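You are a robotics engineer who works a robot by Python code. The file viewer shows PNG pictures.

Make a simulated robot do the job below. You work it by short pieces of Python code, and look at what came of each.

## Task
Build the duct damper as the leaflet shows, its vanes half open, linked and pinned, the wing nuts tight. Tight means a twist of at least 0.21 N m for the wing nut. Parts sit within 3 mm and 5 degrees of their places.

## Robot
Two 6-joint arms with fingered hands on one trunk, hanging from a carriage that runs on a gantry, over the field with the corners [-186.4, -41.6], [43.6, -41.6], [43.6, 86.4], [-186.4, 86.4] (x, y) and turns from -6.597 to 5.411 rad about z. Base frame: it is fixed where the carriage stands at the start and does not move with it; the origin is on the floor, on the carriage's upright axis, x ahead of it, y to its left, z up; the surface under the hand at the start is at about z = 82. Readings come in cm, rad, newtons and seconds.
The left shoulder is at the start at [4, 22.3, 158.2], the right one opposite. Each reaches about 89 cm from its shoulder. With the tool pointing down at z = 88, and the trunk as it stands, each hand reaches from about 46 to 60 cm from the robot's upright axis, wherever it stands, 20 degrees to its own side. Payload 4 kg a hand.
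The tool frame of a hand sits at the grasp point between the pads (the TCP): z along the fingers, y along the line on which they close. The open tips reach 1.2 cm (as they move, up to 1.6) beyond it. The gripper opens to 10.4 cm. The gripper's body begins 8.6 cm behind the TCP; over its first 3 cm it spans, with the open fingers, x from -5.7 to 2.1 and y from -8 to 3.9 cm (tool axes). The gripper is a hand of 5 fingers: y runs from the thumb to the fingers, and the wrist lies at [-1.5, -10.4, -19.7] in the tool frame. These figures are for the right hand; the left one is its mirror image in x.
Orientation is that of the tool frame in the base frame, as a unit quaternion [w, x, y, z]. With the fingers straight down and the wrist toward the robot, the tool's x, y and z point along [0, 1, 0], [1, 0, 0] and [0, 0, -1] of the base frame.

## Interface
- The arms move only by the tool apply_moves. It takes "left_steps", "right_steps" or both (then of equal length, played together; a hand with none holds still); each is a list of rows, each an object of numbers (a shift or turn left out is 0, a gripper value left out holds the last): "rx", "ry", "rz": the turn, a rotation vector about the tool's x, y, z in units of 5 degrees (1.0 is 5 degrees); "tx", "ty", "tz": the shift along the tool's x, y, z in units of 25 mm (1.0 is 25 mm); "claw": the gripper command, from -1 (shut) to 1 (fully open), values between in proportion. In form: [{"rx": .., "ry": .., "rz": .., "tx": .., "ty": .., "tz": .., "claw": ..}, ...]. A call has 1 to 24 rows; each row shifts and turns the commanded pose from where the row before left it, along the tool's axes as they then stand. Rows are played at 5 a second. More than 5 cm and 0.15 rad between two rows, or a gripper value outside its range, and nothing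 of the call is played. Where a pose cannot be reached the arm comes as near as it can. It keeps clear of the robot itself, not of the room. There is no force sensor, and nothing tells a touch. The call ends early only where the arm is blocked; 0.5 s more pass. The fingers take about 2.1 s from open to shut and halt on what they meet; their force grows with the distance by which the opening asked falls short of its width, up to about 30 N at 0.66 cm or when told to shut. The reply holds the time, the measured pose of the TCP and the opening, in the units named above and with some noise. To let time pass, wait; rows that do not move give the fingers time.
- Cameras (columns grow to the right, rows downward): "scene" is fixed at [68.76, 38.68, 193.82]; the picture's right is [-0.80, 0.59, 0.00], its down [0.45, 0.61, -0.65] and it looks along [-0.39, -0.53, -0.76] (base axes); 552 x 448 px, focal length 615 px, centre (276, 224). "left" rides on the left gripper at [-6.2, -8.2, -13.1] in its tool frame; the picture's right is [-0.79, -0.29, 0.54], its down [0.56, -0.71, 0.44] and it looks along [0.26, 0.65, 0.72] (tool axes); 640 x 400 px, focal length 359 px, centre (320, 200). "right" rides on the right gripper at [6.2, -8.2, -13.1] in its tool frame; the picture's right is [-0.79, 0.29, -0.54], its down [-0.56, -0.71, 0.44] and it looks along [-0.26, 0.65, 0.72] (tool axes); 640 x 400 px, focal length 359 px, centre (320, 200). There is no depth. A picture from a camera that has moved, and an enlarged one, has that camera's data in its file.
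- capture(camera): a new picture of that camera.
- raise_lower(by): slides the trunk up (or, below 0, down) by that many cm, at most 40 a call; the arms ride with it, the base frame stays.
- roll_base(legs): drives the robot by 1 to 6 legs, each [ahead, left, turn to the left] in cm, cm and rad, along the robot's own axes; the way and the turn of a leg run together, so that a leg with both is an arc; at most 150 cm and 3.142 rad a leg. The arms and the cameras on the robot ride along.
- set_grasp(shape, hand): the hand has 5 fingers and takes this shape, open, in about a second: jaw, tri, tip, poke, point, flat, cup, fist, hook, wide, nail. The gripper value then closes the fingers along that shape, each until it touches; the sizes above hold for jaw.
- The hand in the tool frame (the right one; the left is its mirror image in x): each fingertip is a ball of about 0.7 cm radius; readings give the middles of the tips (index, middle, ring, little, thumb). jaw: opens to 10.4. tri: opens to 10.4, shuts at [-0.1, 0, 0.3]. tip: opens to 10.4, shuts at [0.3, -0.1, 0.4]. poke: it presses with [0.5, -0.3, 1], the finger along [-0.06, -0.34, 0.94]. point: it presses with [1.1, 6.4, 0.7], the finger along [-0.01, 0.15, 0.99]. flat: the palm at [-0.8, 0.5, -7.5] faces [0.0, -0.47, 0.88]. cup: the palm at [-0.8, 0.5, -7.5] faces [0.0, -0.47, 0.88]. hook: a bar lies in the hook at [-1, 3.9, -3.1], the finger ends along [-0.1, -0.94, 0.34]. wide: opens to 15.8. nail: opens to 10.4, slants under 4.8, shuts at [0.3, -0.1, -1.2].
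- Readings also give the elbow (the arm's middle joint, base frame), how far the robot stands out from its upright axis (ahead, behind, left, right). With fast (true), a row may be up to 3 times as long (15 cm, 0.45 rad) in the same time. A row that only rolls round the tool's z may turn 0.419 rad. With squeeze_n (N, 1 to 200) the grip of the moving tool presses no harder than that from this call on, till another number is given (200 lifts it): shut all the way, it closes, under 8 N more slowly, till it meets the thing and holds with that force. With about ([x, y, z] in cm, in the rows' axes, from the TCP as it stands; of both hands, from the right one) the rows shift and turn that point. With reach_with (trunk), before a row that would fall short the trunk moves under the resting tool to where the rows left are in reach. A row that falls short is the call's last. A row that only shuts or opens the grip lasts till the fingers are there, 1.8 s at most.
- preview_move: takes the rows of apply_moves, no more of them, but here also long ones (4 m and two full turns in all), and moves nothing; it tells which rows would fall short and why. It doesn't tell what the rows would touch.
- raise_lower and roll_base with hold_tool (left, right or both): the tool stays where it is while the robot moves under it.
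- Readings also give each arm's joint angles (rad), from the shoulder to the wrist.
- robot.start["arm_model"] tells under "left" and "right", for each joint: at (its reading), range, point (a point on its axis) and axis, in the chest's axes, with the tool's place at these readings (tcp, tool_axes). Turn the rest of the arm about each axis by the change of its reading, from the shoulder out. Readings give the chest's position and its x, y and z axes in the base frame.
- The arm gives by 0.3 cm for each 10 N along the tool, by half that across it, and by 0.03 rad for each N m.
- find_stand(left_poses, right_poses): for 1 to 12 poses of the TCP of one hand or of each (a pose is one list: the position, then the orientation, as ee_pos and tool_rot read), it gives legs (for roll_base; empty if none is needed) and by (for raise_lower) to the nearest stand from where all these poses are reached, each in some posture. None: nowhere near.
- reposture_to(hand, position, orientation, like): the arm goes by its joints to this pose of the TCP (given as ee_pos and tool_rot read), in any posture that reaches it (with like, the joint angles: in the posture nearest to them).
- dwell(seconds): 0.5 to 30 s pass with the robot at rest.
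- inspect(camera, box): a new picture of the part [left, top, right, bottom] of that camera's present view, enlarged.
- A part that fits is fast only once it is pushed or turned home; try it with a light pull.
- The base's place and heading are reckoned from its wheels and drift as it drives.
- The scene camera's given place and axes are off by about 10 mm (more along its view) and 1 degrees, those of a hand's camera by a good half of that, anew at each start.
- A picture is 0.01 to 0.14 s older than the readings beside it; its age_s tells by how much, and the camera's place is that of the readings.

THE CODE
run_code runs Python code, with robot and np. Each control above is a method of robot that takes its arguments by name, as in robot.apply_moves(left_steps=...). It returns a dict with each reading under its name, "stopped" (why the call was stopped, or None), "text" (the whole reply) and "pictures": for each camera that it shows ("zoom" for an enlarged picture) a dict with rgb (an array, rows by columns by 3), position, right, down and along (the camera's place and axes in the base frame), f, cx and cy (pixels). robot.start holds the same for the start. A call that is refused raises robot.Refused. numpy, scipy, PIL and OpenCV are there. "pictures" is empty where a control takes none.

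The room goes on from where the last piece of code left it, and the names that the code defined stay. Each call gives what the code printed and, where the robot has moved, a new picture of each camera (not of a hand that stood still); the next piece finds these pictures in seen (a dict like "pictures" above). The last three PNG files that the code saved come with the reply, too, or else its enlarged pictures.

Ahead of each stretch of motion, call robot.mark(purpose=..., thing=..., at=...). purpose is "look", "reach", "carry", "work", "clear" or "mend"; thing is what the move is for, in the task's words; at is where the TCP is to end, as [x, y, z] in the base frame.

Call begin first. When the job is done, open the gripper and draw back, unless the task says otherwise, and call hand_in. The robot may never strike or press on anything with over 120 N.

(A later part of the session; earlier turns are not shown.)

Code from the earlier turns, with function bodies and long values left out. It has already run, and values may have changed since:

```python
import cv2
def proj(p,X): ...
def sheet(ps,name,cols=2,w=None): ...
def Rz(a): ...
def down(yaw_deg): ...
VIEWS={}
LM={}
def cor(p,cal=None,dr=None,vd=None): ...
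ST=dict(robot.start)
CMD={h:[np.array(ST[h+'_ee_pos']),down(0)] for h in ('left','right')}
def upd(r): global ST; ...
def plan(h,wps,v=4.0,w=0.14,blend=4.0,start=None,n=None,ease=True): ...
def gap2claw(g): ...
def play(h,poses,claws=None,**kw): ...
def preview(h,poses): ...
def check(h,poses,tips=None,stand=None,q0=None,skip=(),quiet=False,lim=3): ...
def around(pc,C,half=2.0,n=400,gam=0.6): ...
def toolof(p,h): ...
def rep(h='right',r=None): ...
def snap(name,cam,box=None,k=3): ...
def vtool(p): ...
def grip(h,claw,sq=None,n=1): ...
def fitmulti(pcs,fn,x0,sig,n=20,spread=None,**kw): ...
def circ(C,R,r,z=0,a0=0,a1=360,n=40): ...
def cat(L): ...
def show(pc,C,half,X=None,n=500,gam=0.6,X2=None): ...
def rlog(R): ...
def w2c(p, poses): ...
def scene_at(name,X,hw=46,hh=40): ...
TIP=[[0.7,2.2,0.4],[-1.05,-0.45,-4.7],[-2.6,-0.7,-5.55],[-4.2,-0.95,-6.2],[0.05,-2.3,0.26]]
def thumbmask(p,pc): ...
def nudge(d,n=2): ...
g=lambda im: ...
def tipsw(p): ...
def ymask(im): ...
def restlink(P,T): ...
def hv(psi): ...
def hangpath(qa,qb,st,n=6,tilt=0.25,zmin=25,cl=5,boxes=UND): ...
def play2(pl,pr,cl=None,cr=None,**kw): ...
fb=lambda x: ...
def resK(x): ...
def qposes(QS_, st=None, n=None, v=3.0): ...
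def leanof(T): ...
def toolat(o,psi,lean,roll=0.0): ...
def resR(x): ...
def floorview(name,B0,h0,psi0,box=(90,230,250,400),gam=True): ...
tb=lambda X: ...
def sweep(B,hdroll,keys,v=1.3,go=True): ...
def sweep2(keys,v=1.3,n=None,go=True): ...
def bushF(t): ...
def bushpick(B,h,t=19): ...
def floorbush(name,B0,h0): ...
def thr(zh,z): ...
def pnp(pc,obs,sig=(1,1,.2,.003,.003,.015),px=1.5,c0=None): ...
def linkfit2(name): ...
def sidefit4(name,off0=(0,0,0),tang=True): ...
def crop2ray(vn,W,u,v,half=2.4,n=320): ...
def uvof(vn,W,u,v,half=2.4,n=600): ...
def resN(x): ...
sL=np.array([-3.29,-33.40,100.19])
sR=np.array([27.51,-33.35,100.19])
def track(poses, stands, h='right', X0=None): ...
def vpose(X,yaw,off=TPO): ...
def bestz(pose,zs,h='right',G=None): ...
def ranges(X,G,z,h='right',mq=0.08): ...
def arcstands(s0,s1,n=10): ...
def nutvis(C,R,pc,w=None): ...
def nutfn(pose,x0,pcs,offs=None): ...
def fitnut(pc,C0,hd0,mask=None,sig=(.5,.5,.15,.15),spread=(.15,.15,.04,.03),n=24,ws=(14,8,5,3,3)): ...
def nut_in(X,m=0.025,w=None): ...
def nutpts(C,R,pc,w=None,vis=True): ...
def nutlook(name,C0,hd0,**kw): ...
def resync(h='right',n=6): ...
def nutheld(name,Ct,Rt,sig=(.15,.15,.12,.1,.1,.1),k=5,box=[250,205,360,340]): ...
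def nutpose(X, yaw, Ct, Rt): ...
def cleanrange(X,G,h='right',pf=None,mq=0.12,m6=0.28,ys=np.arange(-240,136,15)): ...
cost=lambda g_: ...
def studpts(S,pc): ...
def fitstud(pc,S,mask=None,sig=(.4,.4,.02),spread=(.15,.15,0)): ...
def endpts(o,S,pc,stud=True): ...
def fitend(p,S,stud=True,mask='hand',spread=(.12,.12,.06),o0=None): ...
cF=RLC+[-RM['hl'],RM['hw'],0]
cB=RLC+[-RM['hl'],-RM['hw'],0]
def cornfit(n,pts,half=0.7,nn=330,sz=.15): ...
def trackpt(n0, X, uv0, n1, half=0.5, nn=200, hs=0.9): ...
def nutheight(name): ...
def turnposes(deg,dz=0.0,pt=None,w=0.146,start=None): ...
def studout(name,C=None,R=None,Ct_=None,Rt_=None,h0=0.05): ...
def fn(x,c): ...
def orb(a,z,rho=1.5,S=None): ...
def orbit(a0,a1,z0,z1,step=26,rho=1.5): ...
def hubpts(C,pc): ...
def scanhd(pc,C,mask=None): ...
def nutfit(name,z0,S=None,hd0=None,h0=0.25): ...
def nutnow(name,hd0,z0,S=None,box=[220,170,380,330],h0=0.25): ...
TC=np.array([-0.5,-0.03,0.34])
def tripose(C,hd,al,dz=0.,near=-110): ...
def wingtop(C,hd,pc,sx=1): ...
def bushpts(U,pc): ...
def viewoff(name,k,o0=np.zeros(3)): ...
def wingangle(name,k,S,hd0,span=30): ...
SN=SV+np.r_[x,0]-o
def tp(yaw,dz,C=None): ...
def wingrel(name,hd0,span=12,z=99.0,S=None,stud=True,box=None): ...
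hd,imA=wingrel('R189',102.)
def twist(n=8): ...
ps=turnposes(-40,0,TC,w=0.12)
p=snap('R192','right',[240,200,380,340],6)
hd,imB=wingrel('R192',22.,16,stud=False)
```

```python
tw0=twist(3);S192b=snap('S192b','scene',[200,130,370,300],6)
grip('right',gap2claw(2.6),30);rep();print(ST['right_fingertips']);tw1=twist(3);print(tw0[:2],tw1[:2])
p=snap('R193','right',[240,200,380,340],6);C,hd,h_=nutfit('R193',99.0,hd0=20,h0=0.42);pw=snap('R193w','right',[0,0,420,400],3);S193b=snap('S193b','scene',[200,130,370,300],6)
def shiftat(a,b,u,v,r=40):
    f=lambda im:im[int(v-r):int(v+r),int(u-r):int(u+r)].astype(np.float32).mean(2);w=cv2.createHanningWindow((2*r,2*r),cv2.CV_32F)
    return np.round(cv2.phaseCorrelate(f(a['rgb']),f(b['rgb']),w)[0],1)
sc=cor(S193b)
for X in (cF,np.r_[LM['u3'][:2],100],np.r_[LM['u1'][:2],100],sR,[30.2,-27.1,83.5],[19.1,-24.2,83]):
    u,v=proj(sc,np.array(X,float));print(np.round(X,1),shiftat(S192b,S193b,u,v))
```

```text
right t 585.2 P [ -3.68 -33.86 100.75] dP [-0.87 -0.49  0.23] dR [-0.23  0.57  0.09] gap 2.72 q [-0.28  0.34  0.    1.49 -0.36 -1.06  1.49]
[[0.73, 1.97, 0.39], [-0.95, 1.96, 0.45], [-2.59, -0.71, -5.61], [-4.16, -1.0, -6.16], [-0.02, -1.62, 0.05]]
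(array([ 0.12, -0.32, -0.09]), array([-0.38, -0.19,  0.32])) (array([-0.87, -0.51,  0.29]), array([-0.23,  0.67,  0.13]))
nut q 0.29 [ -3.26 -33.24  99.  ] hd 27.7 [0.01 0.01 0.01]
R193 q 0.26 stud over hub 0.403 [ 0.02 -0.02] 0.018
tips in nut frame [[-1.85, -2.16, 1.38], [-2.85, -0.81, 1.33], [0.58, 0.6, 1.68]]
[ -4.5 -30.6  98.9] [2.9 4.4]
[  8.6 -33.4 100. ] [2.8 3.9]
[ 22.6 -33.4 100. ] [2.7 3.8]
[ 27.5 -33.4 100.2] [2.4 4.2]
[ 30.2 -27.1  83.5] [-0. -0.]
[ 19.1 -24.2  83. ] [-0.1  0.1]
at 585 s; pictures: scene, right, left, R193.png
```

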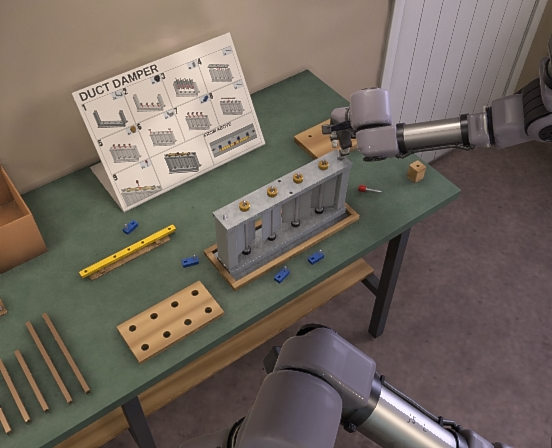

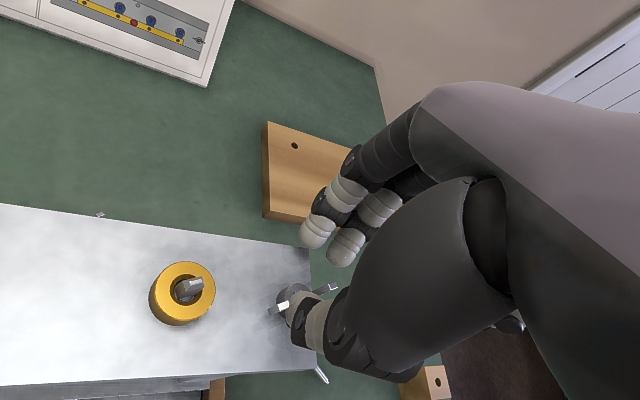

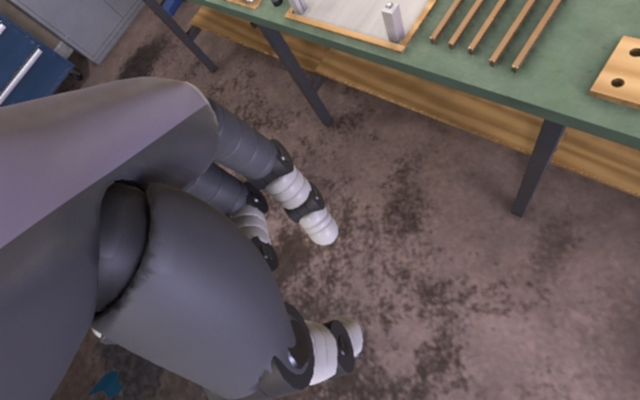

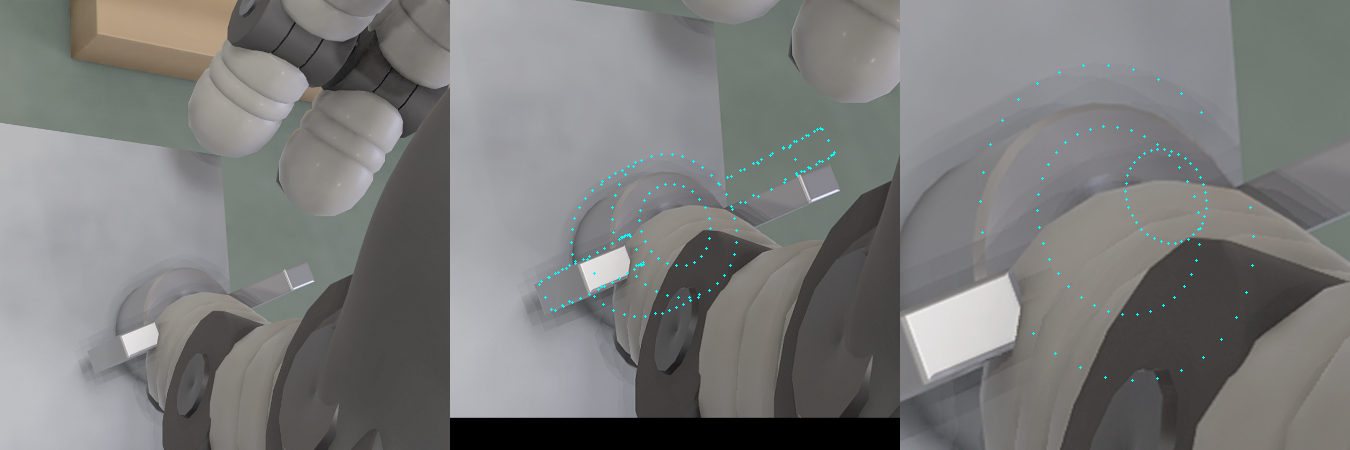

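```python
robot.mark(purpose='mend',thing='wing nut',at=[-2.8,-33.4,101.7])
nudge([0,0,1.15],3);rep();print(ST['right_fingertips'])
p=snap('R194','right',[240,200,380,340],6);C,hd,h_=nutfit('R194',99.0,hd0=20,h0=0.42);S194b=snap('S194b','scene',[200,130,370,300],6)
for X in (cF,np.r_[LM['u3'][:2],100],np.r_[LM['u1'][:2],100],sR,[30.2,-27.1,83.5],[19.1,-24.2,83]):
    u,v=proj(sc,np.array(X,float));print(np.round(X,1),shiftat(S192b,S194b,u,v))
s5=VIEWS['S165t'];c5=cor(s5)
for X in (np.r_[LM['u1'][:2],100],sR,cB):
    a=around(c5,X,1.5,80)[0];b_=around(cor(S194b),X,1.5,80)[0];print('vs before nuts',shiftat({'rgb':a},{'rgb':b_},40,40)*3/80)
```

```text
right t 586.4 P [ -2.88 -33.52 101.48] dP [-0.08 -0.14 -0.19] dR [ 0.01 -0.05  0.19] gap 2.63 q [-0.29  0.34  0.    1.53 -0.34 -1.09  1.48]
[[0.73, 1.97, 0.39], [-0.95, 1.96, 0.45], [-2.59, -0.71, -5.61], [-4.16, -1.0, -6.16], [0.01, -2.24, 0.28]]
nut q 0.62 [ -3.11 -33.45  99.  ] hd 21.5 [0.01 0.   0.01]
R194 q 0.82 stud over hub 0.411 [-0.  0.] 0.011
tips in nut frame [[-0.78, -2.07, 2.1], [-1.93, -0.83, 2.04], [1.79, 1.34, 2.2]]
[ -4.5 -30.6  98.9] [-2.2  0.4]
[  8.6 -33.4 100. ] [-0.   0.8]
[ 22.6 -33.4 100. ] [-1.9  2.1]
[ 27.5 -33.4 100.2] [-1.4  2.4]
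[ 30.2 -27.1  83.5] [-0.1 -0.1]
[ 19.1 -24.2  83. ] [-0.  0.]
vs before nuts [-0.06  0.08]
vs before nuts [-0.06  0.06]
vs before nuts [-0.25  0.07]
at 586 s; pictures: scene, right, R194.png
```

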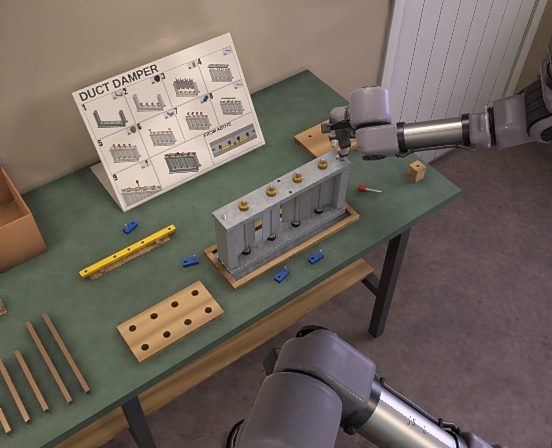

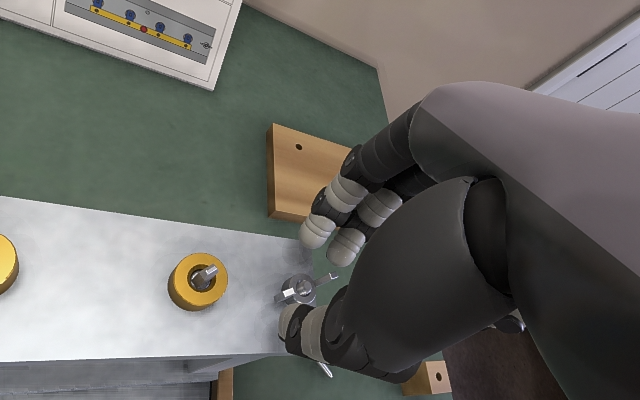

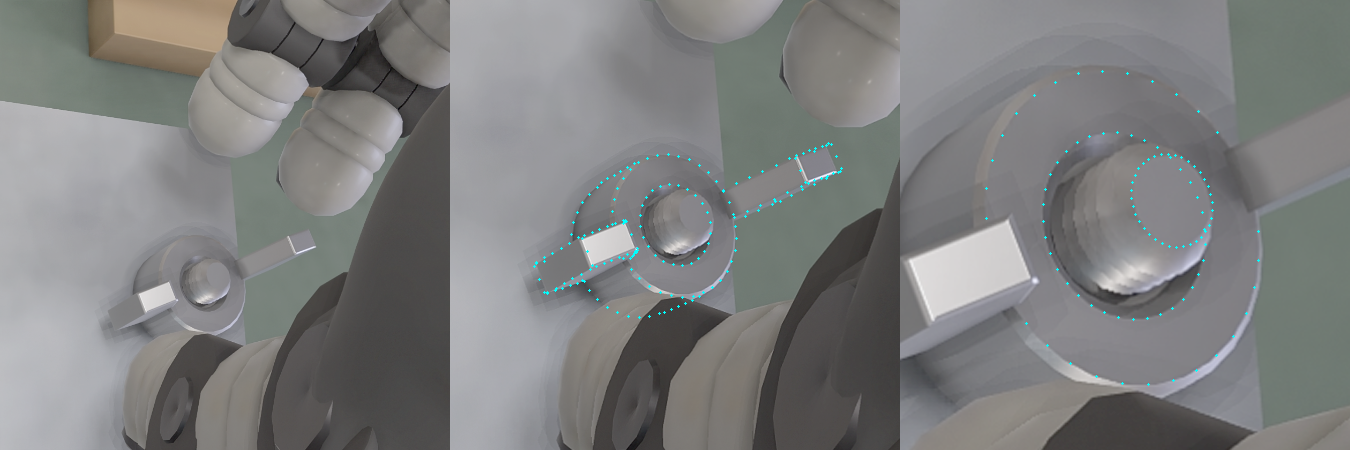

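```python
robot.mark(purpose='work',thing='wing nut',at=[-3.0,-33.6,100.3])
upd(robot.set_grasp(shape='tip',hand='right'));print(ST['right_fingertips'])
p4=VIEWS['R194'];CN=C.copy();TC=np.array([0.35,-0.03,0.36]);ZB=1.0
P0,T0=vtool(p4);y0=np.degrees(np.arctan2(T0[1,1],T0[0,1]));y1=21.5+36-12.0
wp=[(P0+[0,0,1.0],down(y0+4))]+[tp(y,2.3) for y in np.linspace(y0+22,y1-22,7)]+[tp(y1-8,1.9),tp(y1,1.0),tp(y1,0.12)]
ps=plan('right',w2c(p4,wp),v=0.9,w=0.146,blend=0.3);check('right',ps,TIP);print(preview('right',ps)[:30])
play('right',ps,[gap2claw(2.5)]*len(ps),squeeze_n=8);rep();print(ST['right_fingertips'])
p=snap('R195','right',[230,180,400,350],5);SV=CN.copy();C,hd,h_=nutfit('R195',99.0,hd0=21,h0=0.41)
```

```text
[[1.09, 5.62, 0.27], [-1.02, -0.32, -4.51], [-2.59, -0.71, -5.61], [-4.16, -1.0, -6.16], [0.01, -5.72, 0.18]]
rows 23 ikerr 0.01 maxdq 0.28 qend [ 0.13  0.66  0.    1.    1.29 -1.53 -2.05] min|q6| 0.49 margin 0.47(j6) [(0.6, 'toprail', 'tip0', 22), (1.0, 'postL', 'tip0', 22), (1.0, 'studL', 'tip4', 21), (1.6, 'shaft4', 'tip0', 12), (1.7, 'bush4', 'tip0', 21)]
every row is in reach
right fi
right t 592.5 P [ -2.82 -33.57 100.59] dP [-0.08 -0.09 -0.07] dR [-0.03 -0.17  0.27] gap 2.12 q [ 0.14  0.66  0.    0.99  1.28 -1.54 -2.06]
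[[0.62, 1.83, 0.53], [-1.08, -0.46, -4.73], [-2.63, -0.7, -5.5], [-4.16, -1.0, -6.16], [-0.02, -1.98, 0.35]]
nut q 0.66 [ -3.3  -33.49  99.  ] hd 21.4 [0.01 0.   0.01]
R195 q 0.87 stud over hub 0.409 [-0.01 -0.  ] 0.012
tips in nut frame [[1.8, 1.03, 1.07], [0.39, -1.45, 6.33], [-1.42, -1.11, 1.24]]
at 592 s; pictures: scene, right, R195.png
```

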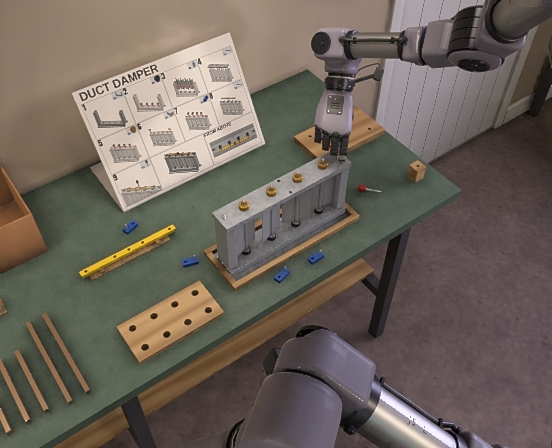

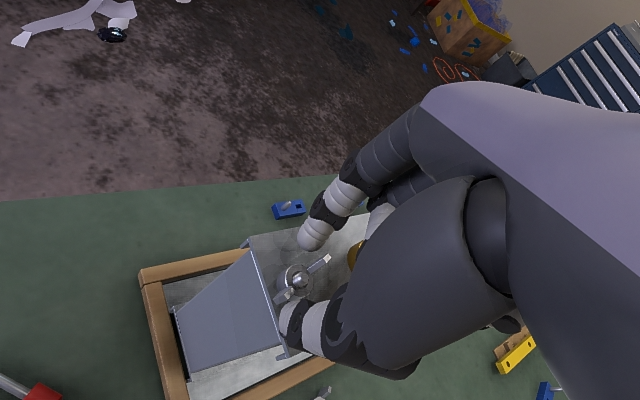

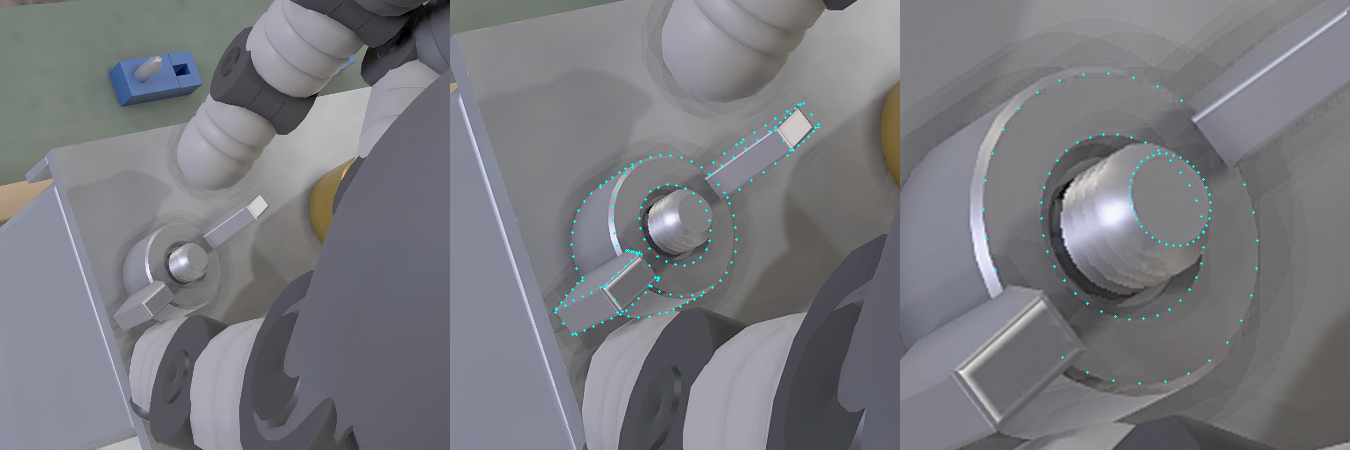

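```python
p5=VIEWS['R195'];CN=C.copy();TC=np.array([0.32,-0.05,0.40])
ps=plan('right',w2c(p5,[tp(y1+6,-0.02)]),v=0.2,w=0.08);play('right',ps);rep()
grip('right',-1,7,n=2);rep();print(ST['right_fingertips'],twist(2)[:2])
p=snap('R196','right',[240,200,380,340],6);SN=CN.copy();hd,imA=wingrel('R196',21.,8)
sheet([imA,cv2.resize(g(p['rgb']),(520,520),interpolation=cv2.INTER_AREA)],'R196.png',2)
```

```text
right t 593.4 P [ -2.9  -33.67 100.32] dP [ 0.01 -0.16 -0.13] dR [ 0.17 -0.1   0.37] gap 2.12 q [ 0.21  0.63  0.    0.91  1.21 -1.6  -2.18]
right t 594.9 P [ -2.85 -33.65 100.58] dP [ 0.07 -0.13  0.13] dR [ 0.33 -0.2   0.32] gap 0.93 q [ 0.21  0.63  0.    0.92  1.21 -1.6  -2.17]
[[0.51, 0.7, 0.31], [-1.06, -0.44, -5.3], [-2.66, -0.72, -6.11], [-4.25, -1.01, -6.58], [-0.02, -0.72, 0.09]] (array([ 0.07, -0.07,  0.15]), array([ 0.31, -0.23,  0.31]))
wing q 0.60 hd 22.6 [0.05 0.02] yaw 51.5 alpha -61.0 axis in tool [ 0.43 -0.06  1.58] tips in nut frame [[0.62, 0.43, 1.28], [0.37, -1.52, 6.88], [-0.36, -0.72, 1.49]]
at 595 s; pictures: scene, right, R196.png
```

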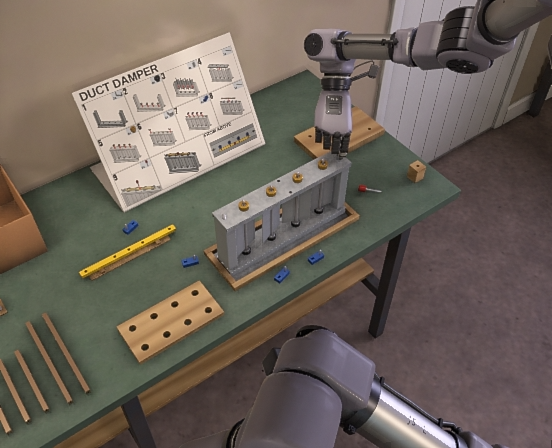

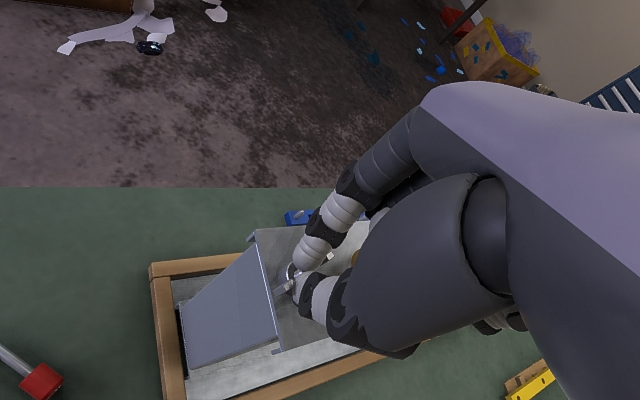

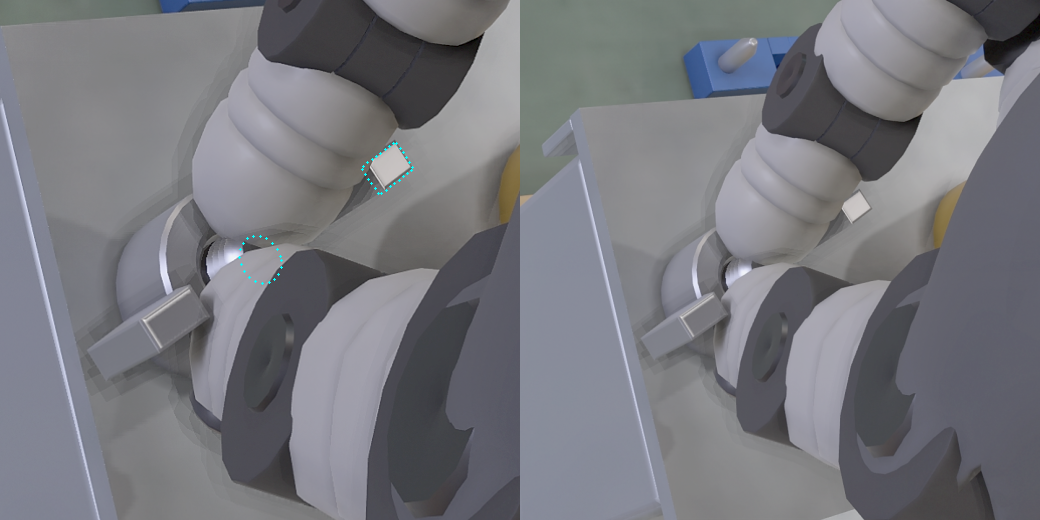

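```python
P0,T0=CMD['right']
play('right',[(P0+[0,0,0.4],T0),(P0+[0,0,0.6],T0),(P0+[0,0,0.55],T0),(P0+[0,0,0.35],T0),(P0+[0,0,0.3],T0)],[gap2claw(1.25)]*5,squeeze_n=200);rep();print(ST['right_fingertips'],twist(2)[:2])
p=snap('R197','right',[240,200,380,340],6);hd,imA=wingrel('R197',21.,8)
sheet([imA,cv2.resize(g(p['rgb']),(520,520),interpolation=cv2.INTER_AREA)],'R197.png',2)
```

```text
right t 596.1 P [ -2.97 -33.64 100.71] dP [-0.06 -0.12 -0.04] dR [ 0.26 -0.06  0.29] gap 1.35 q [ 0.2   0.64  0.    0.93  1.21 -1.6  -2.16]
[[0.65, 1.29, 0.45], [-1.06, -0.36, -4.75], [-2.61, -0.67, -5.57], [-4.21, -0.96, -6.22], [-0.01, -1.39, 0.33]] (array([-0.03, -0.1 , -0.01]), array([ 0.24, -0.09,  0.25]))
wing q 0.69 hd 22.0 [0.01 0.06] yaw 51.5 alpha -60.5 axis in tool [0.38 0.01 1.72] tips in nut frame [[0.98, 0.86, 1.27], [0.38, -1.47, 6.46], [-1.03, -1.04, 1.38]]
at 596 s; pictures: scene, right, R197.png
```

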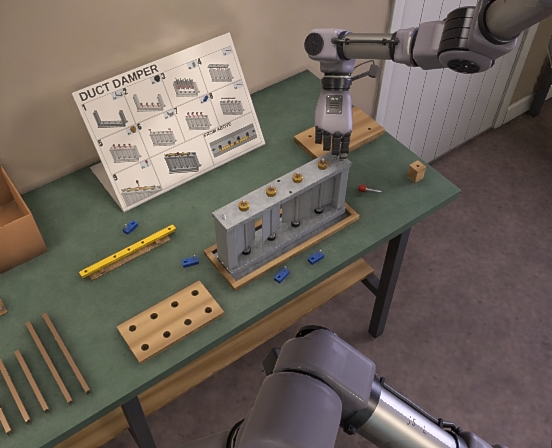

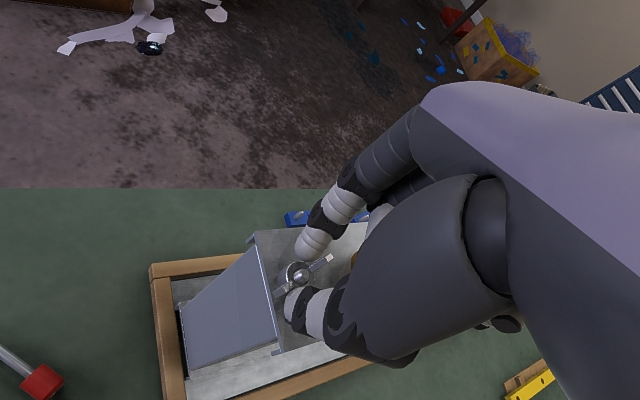

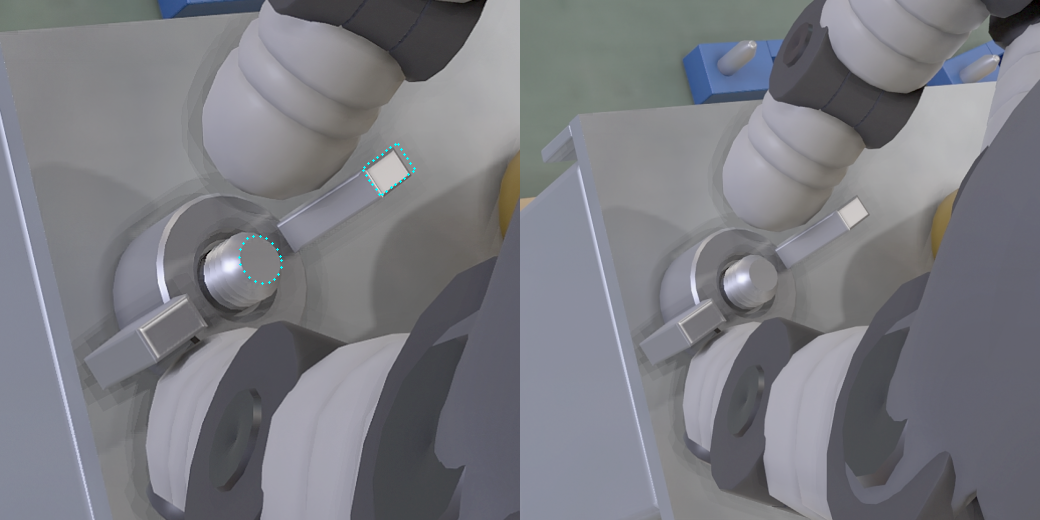

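```python
TC=np.array([0.36,-0.02,0.4])
def wings2(name,hd0,span=12,S=None,z=99.0):
    p=VIEWS[name];pc=cor(p);C0=np.r_[(SN if S is None else S)[:2],z];I=np.eye(3);mk=thumbmask(p,pc)
    def fn(x,c):
        C=C0+np.r_[x[1:],0];return cat([wingtop(C,hd0+x[0],c,1),wingtop(C,hd0+x[0],c,-1),circ(C,I,0.205,1.31,0,350,24)])
    x,q,sd=fitmulti([pc],fn,np.zeros(3),[span,.15,.15],n=120,spread=[span/2,.1,.1],gmin=0.008,ws=(7,4,3,2.5));hd=hd0+x[0];C=C0+np.r_[x[1:],0]
    P,Tt=vtool(p);yaw=np.degrees(np.arctan2(Tt[1,1],Tt[0,1]))
    print('wings q %.2f hd %.1f'%(q,hd),x[1:],'yaw %.1f'%yaw,'lead %.1f'%((hd-yaw+90)%180-90),'axis in tool',(Tt.T@(C-P)).round(2),'tips in nut frame',((tipsw(p)[[0,4]]-C)@Rz(np.radians(hd))).round(2).tolist())
    return hd,show(pc,C+[0,0,1.3],2.4,fn(x,pc)[0],520)
ps=turnposes(-40,-0.1,TC,w=0.1);play('right',ps);rep();print(ST['right_fingertips'],twist(2)[:2])
p=snap('R198','right',[240,200,380,340],6);hd,imA=wings2('R198',8.,25)
sheet([imA,cv2.resize(g(p['rgb']),(520,520),interpolation=cv2.INTER_AREA)],'R198.png',2)
```

```text
right t 598.4 P [ -3.17 -33.75 100.59] dP [-0.05 -0.09 -0.06] dR [ 0.28 -0.2   0.5 ] gap 1.33 q [-0.13  0.76  0.    1.23  1.53 -1.1  -1.54]
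[[0.65, 1.29, 0.45], [-1.06, -0.36, -4.75], [-2.61, -0.67, -5.57], [-4.21, -0.96, -6.22], [-0.03, -1.51, 0.29]] (array([-0.05, -0.11, -0.06]), array([ 0.2 , -0.31,  0.54]))
wings q 0.56 hd 2.0 [0.02 0.05] yaw 11.7 lead -9.7 axis in tool [ 0.36 -0.01  1.59] tips in nut frame [[1.23, 0.5, 1.14], [-1.41, -0.64, 1.29]]
at 598 s; pictures: scene, right, R198.png
```

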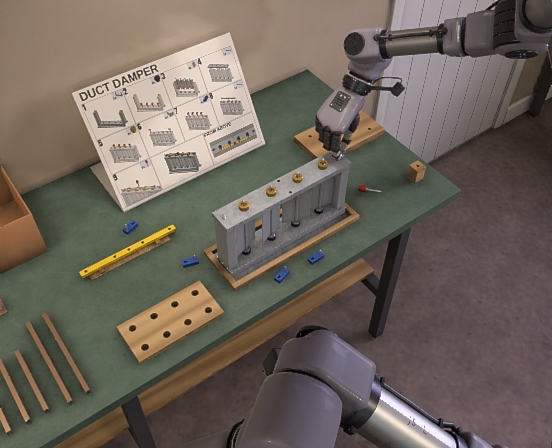

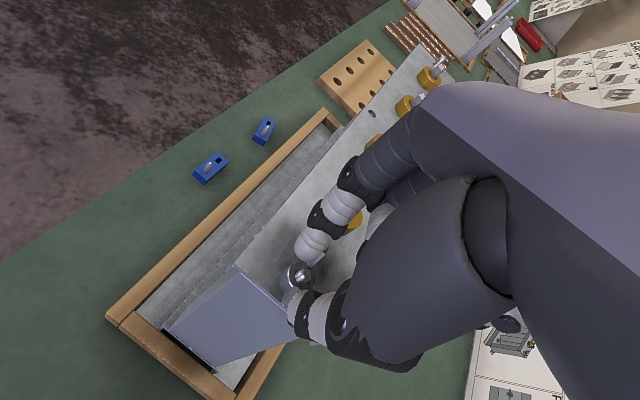

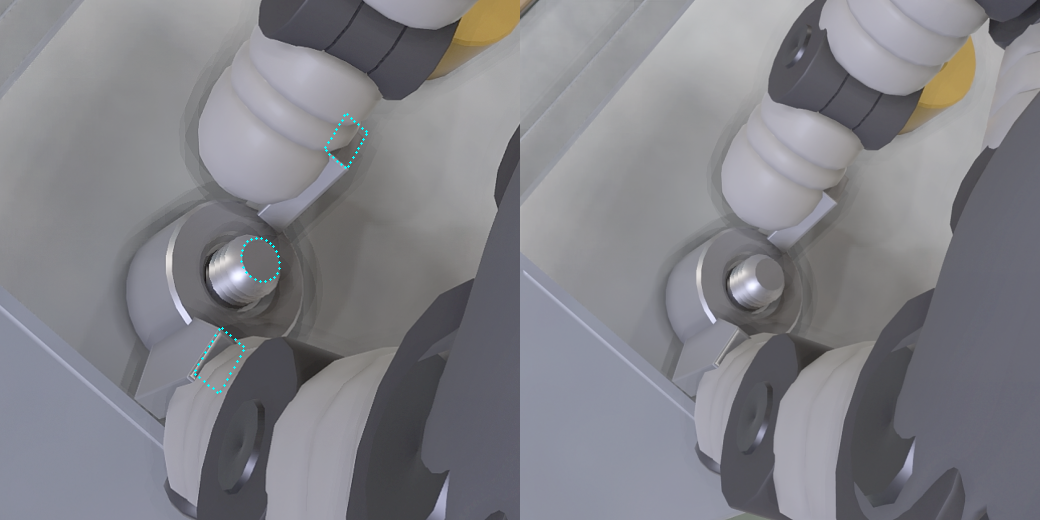

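```python
ps=turnposes(-40,0,TC,w=0.1);play('right',ps);rep();print(ST['right_fingertips'],twist(2)[:2])
p=snap('R199','right',[240,200,380,340],6);hd,imA=wings2('R199',-28.,16);pw=snap('R199w','right',[0,0,420,400],3)
sheet([imA,cv2.resize(g(p['rgb']),(520,520),interpolation=cv2.INTER_AREA),cv2.resize(g(scene_at('S199',sL,22,22)['rgb']),(520,520),interpolation=cv2.INTER_CUBIC)],'R199.png',3)
```

```text
right t 600.7 P [ -3.34 -33.71 100.6 ] dP [ 0.03 -0.08 -0.05] dR [ 0.11 -0.2   0.64] gap 1.25 q [-0.4   0.75  0.    1.52  1.17 -0.56 -0.62]
[[0.65, 1.29, 0.45], [-1.06, -0.36, -4.75], [-2.61, -0.67, -5.57], [-4.21, -0.96, -6.22], [-0.03, -1.51, 0.29]] (array([ 0.13, -0.05, -0.02]), array([ 0.09, -0.29,  0.66]))
wings q 0.56 hd -37.6 [0.07 0.11] yaw -28.1 lead -9.4 axis in tool [ 0.39 -0.06  1.61] tips in nut frame [[1.29, 0.47, 1.16], [-1.36, -0.66, 1.31]]
at 601 s; pictures: scene, right, R199.png
```

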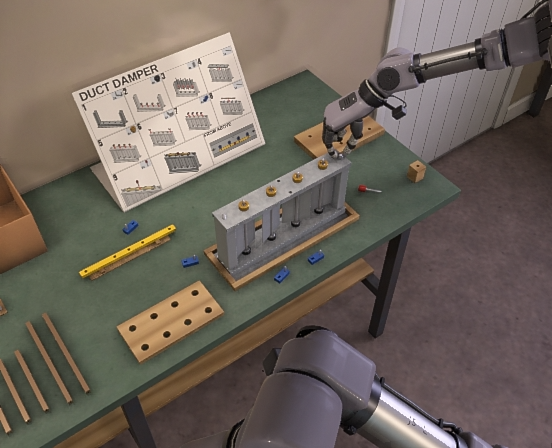

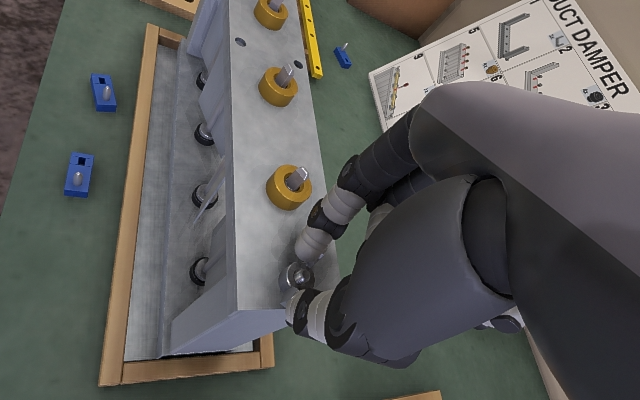

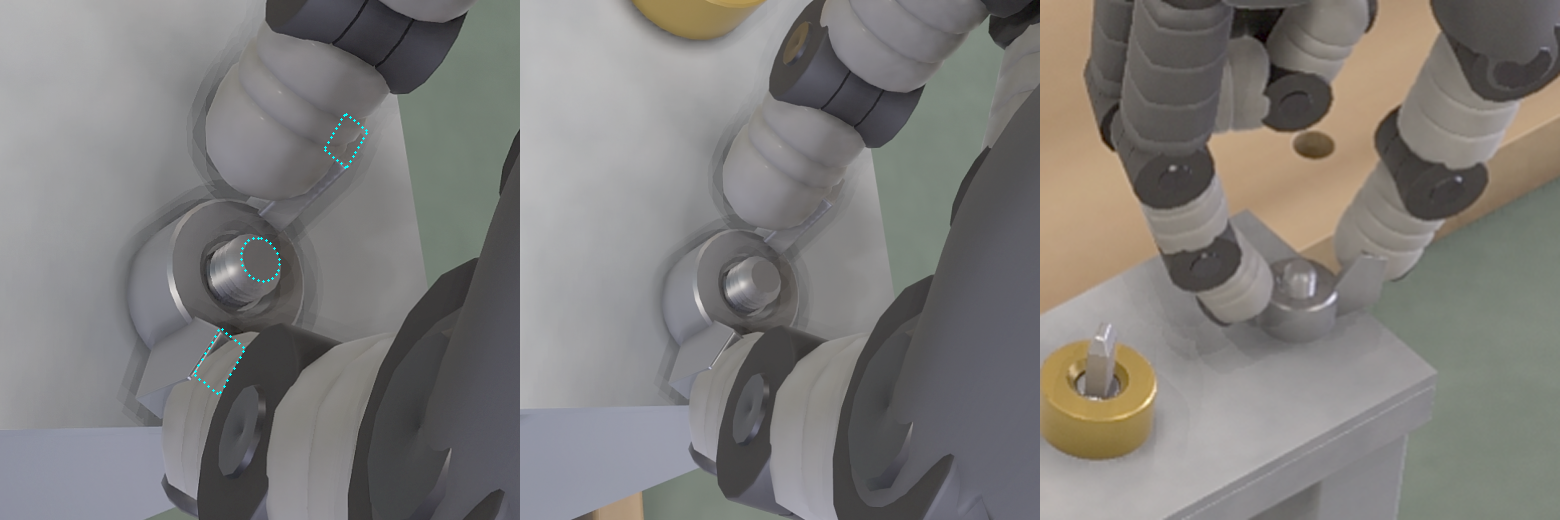

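```python
ims=[]
for n,h in (('R182',5.4),('R187',-77.3),('R188',102.6),('R194',21.5),('R195',21.4),('R197',21.4),('R198',2.),('R199',-37.6)):
    p=VIEWS[n];pc=cor(p);C0=np.r_[SN[:2],99.0];mk=thumbmask(p,pc)
    x,q,sd=fitmulti([pc],lambda x,c:hubpts(C0+x,c),np.zeros(3),[.4,.4,.01],n=40,spread=[.15,.15,0],masks=[mk],gmin=0.008,ws=(14,8,5,3,3))
    ims.append(studout(n,C=C0+x,R=Rz(np.radians(h)),h0=0.41)[1])
sheet(ims,'so.png',4)
```

```text
R182 q 0.83 stud over hub 0.381 [0.   0.01] 0.014
R187 q 0.83 stud over hub 0.403 [0.01 0.  ] 0.012
R188 q 0.77 stud over hub 0.391 [-0.01  0.02] 0.013
R194 q 0.83 stud over hub 0.405 [0.   0.01] 0.011
R195 q 0.87 stud over hub 0.416 [-0.01 -0.  ] 0.012
R197 q 0.72 stud over hub 0.413 [-0.01 -0.  ] 0.012
R198 q 0.78 stud over hub 0.418 [-0.01  0.01] 0.012
R199 q 0.77 stud over hub 0.417 [-0.    0.02] 0.011
at 601 s; pictures: so.png
```

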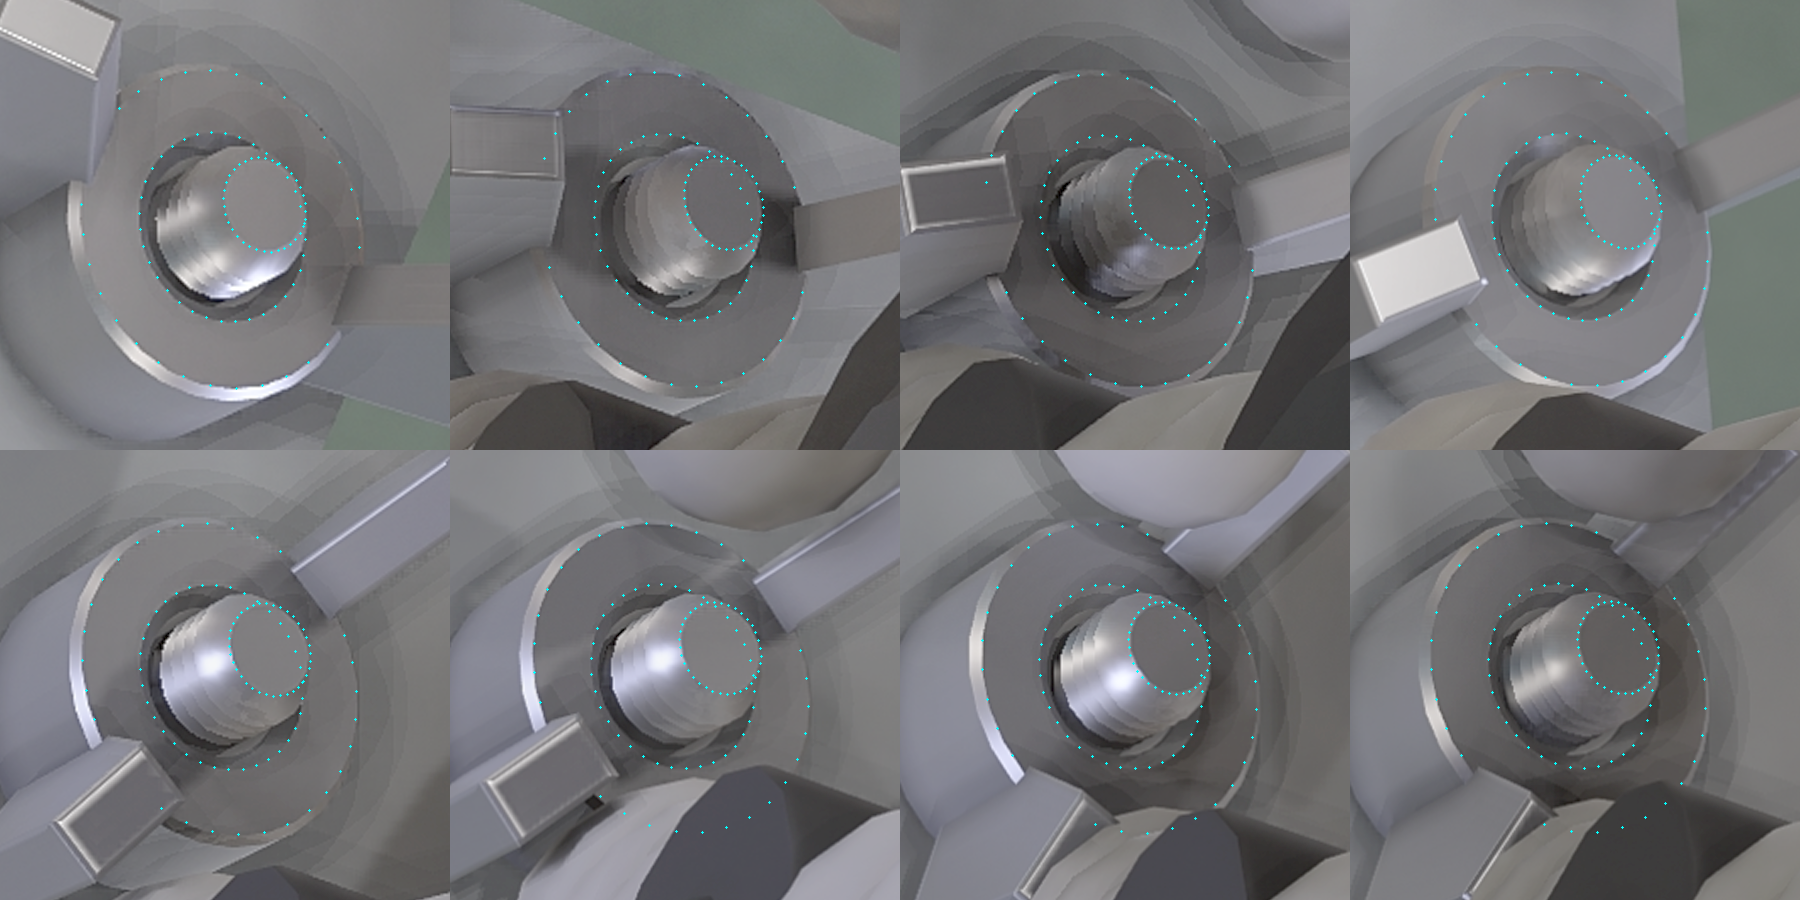

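```python
ps=turnposes(-45,0,np.array([0.38,-0.04,0.4]),w=0.1);play('right',ps);rep();print(ST['right_fingertips'],twist(2)[:2])
p=snap('R200','right',[240,200,380,340],6);hd,imA=wings2('R200',-78.,14);pw=snap('R200w','right',[0,0,420,400],3)
sheet([imA,cv2.resize(g(p['rgb']),(520,520),interpolation=cv2.INTER_AREA),cv2.resize(g(scene_at('S200',sL,22,22)['rgb']),(520,520),interpolation=cv2.INTER_CUBIC)],'R200.png',3)
```

```text
right t 603.2 P [ -3.5  -33.5  100.68] dP [ 0.07 -0.08  0.02] dR [-0.1  -0.32  1.02] gap 1.39 q [-0.44  0.52  0.    1.55  0.02 -0.58  0.81]
[[0.76, 1.43, 0.42], [-1.06, -0.36, -4.75], [-2.61, -0.67, -5.57], [-4.21, -0.96, -6.22], [-0.05, -1.39, 0.36]] (array([ 0.01, -0.17,  0.05]), array([-0.23, -0.3 ,  1.04]))
wings q 0.46 hd -89.0 [ 0.13 -0.  ] yaw -72.8 lead -16.2 axis in tool [0.35 0.05 1.68] tips in nut frame [[1.21, 0.77, 1.26], [-1.27, -0.79, 1.31]]
at 603 s; pictures: scene, right, R200.png
```

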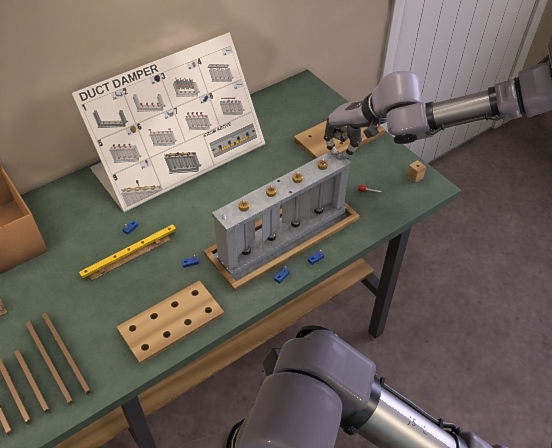

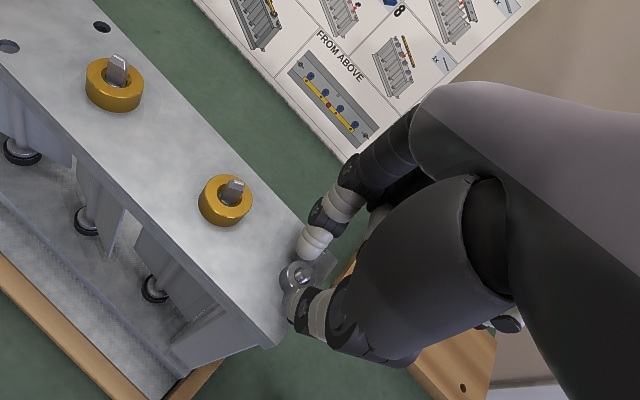

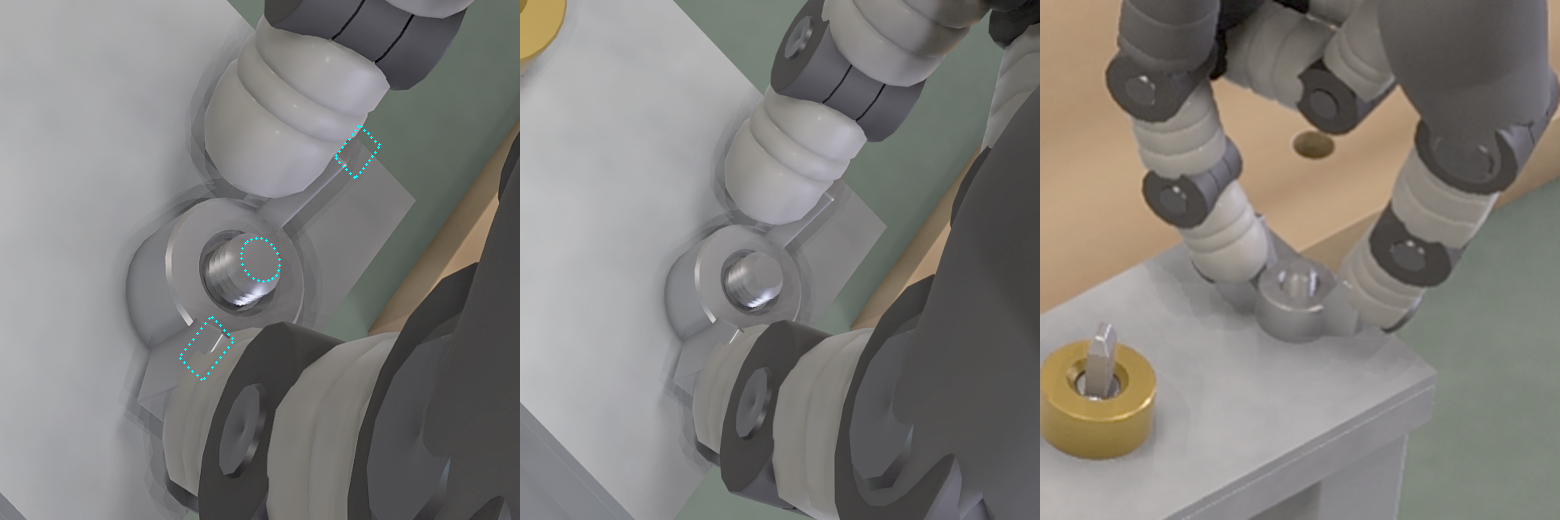

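```python
tw0=twist(2);robot.mark(purpose='clear',thing='wing nut',at=[-3.5,-33.5,104])
grip('right',gap2claw(4.2));rep();print(ST['right_fingertips']);tw1=twist(2);print(tw0[:2],tw1[:2])
p=snap('R201','right',[240,200,380,340],6);C,hd,h_=nutfit('R201',99.0,hd0=-82,h0=0.42);pw2=snap('R201w','right',[0,0,420,400],3)
def camturn(a,b,boxes):
    # rotation of the camera between two pictures, from far and near patches
    ca,cb=cor(a),cor(b);out=[]
    for u,v in boxes: out.append(shiftat(a,b,u,v,60))
    return out
print(camturn(pw,pw2,[(990,290),(760,60),(1150,150),(340,250),(680,600),(260,660),(90,900),(460,860)]))
```

```text
right t 604.4 P [ -3.63 -33.57 100.61] dP [-0.06 -0.15 -0.04] dR [-0.26 -0.19  0.31] gap 4.42 q [-0.43  0.51  0.    1.55  0.   -0.58  0.83]
[[0.84, 2.85, 0.39], [-1.06, -0.36, -4.75], [-2.61, -0.67, -5.57], [-4.21, -0.96, -6.22], [0.21, -2.98, 0.27]]
(array([ 0.01, -0.17,  0.05]), array([-0.23, -0.3 ,  1.04])) (array([-0.04, -0.15, -0.05]), array([-0.32, -0.13,  0.31]))
nut q 0.64 [ -3.27 -33.4   99.  ] hd -81.2 [0.   0.01 0.01]
R201 q 0.82 stud over hub 0.423 [0. 0.] 0.011
tips in nut frame [[2.87, 0.8, 1.24], [-0.07, -1.54, 6.36], [-2.82, -0.61, 1.33]]
[array([-10.8,  -4.8]), array([-14.1,  -5.2]), array([-11.2,  -6.3]), array([-17.7,   3.2]), array([-9. ,  5.2]), array([-14.1,   5.3]), array([-23.4,   0.1]), array([-8.9,  4.9])]
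at 604 s; pictures: scene, right, R201.png
```

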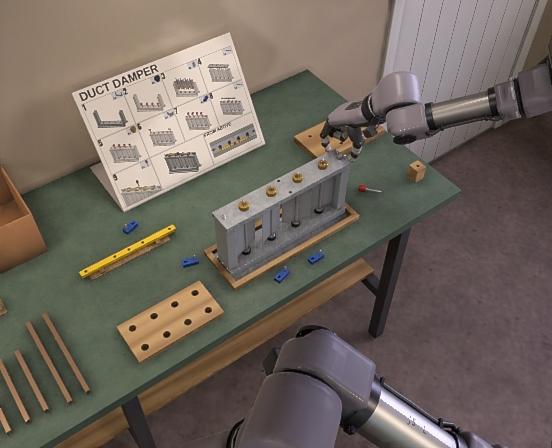

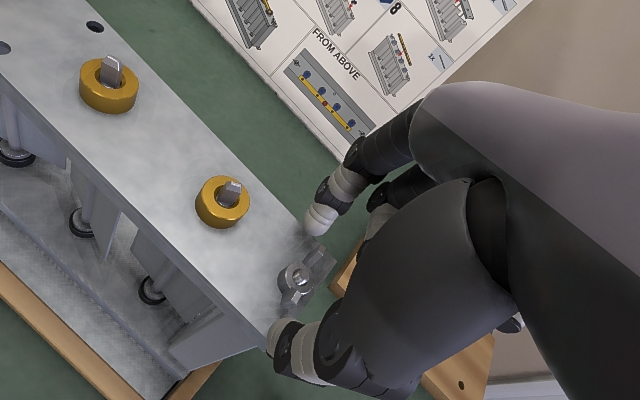

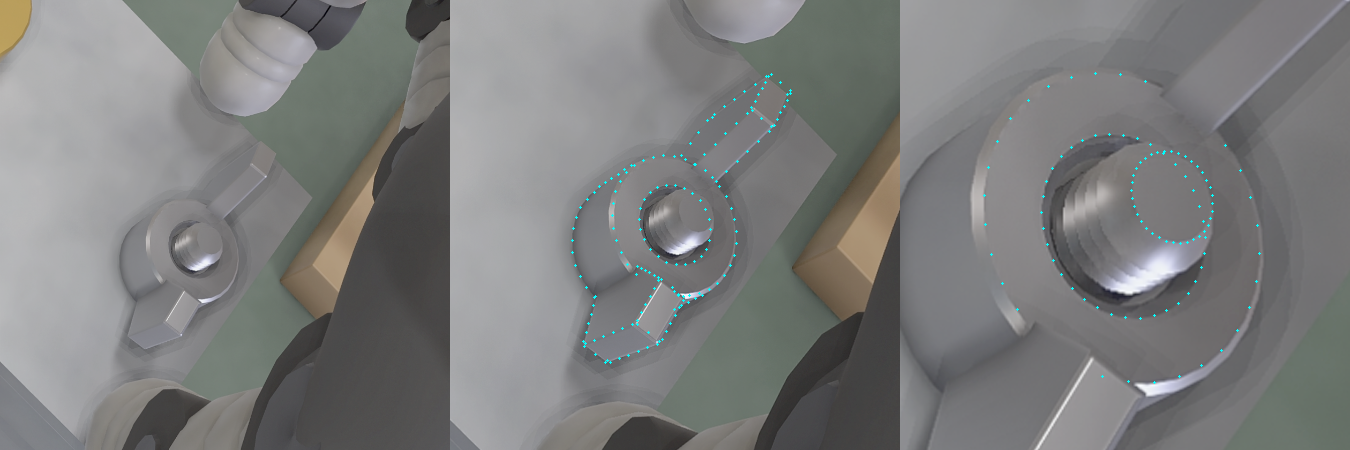

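```python
CR0={1:([40,-56.5],20),2:([33.8,-39.4],165),3:([19.1,-24.2],200),4:([10.2,-23.6],180)}
ims=[]
for k,(xy,h) in CR0.items():
    W=np.r_[xy,82.7];c=[]
    for n,p in VIEWS.items():
        pc=cor(p);d=(W-pc['position'])@pc['along']
        if d<3: continue
        u,v=proj(pc,W);H,Wd=p['rgb'].shape[:2];m=2.2*pc['f']/d
        if m<u<Wd-m and m<v<H-m:
            im=p['rgb'][int(v-m/2):int(v+m/2),int(u-m/2):int(u+m/2)].astype(int);bl=((im[...,2]>im[...,0]*1.6)&(im[...,2]>40)).mean()
            if bl>0.35: c.append((pc['f']/d,n))
    c.sort(reverse=True);print(k,[(round(a),n) for a,n in c[:14]])
    for a,n in c[:4]: im=around(cor(VIEWS[n]),W+[0,0,.3],3,400)[0];cv2.putText(im,n,(4,14),0,0.5,(255,255,0),1);ims.append(im)
sheet(ims,'cr.png',4)
```

```text
1 [(62, 'L130'), (62, 'L129'), (59, 'L128'), (56, 'L131'), (52, 'L158'), (44, 'L133'), (34, 'L157'), (33, 'L127'), (32, 'R0'), (31, 'R81'), (30, 'L134'), (29, 'R188c'), (28, 'L132'), (25, 'S165c')]
2 [(59, 'R2'), (55, 'R15b'), (55, 'R3'), (51, 'R1'), (50, 'R14'), (49, 'R18'), (48, 'R96b'), (41, 'R81'), (40, 'R0'), (27, 'S77'), (27, 'S69'), (27, 'S165c'), (27, 'S0'), (27, 'R72s')]
3 [(73, 'R12b'), (52, 'R18'), (50, 'R188c'), (40, 'R189'), (40, 'R189a'), (32, 'R199w'), (27, 'S69'), (27, 'S194b'), (27, 'S193b'), (27, 'S192b'), (27, 'S0'), (27, 'R72s'), (19, 'R50'), (18, 'S81b')]
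4 [(93, 'R12b'), (58, 'R188c'), (55, 'R5'), (46, 'R189'), (46, 'R189a'), (45, 'R195'), (36, 'R199w'), (32, 'R52'), (26, 'S69'), (26, 'S5'), (26, 'S194b'), (26, 'S193b'), (26, 'S192b'), (26, 'S165c')]
at 604 s; pictures: cr.png
```

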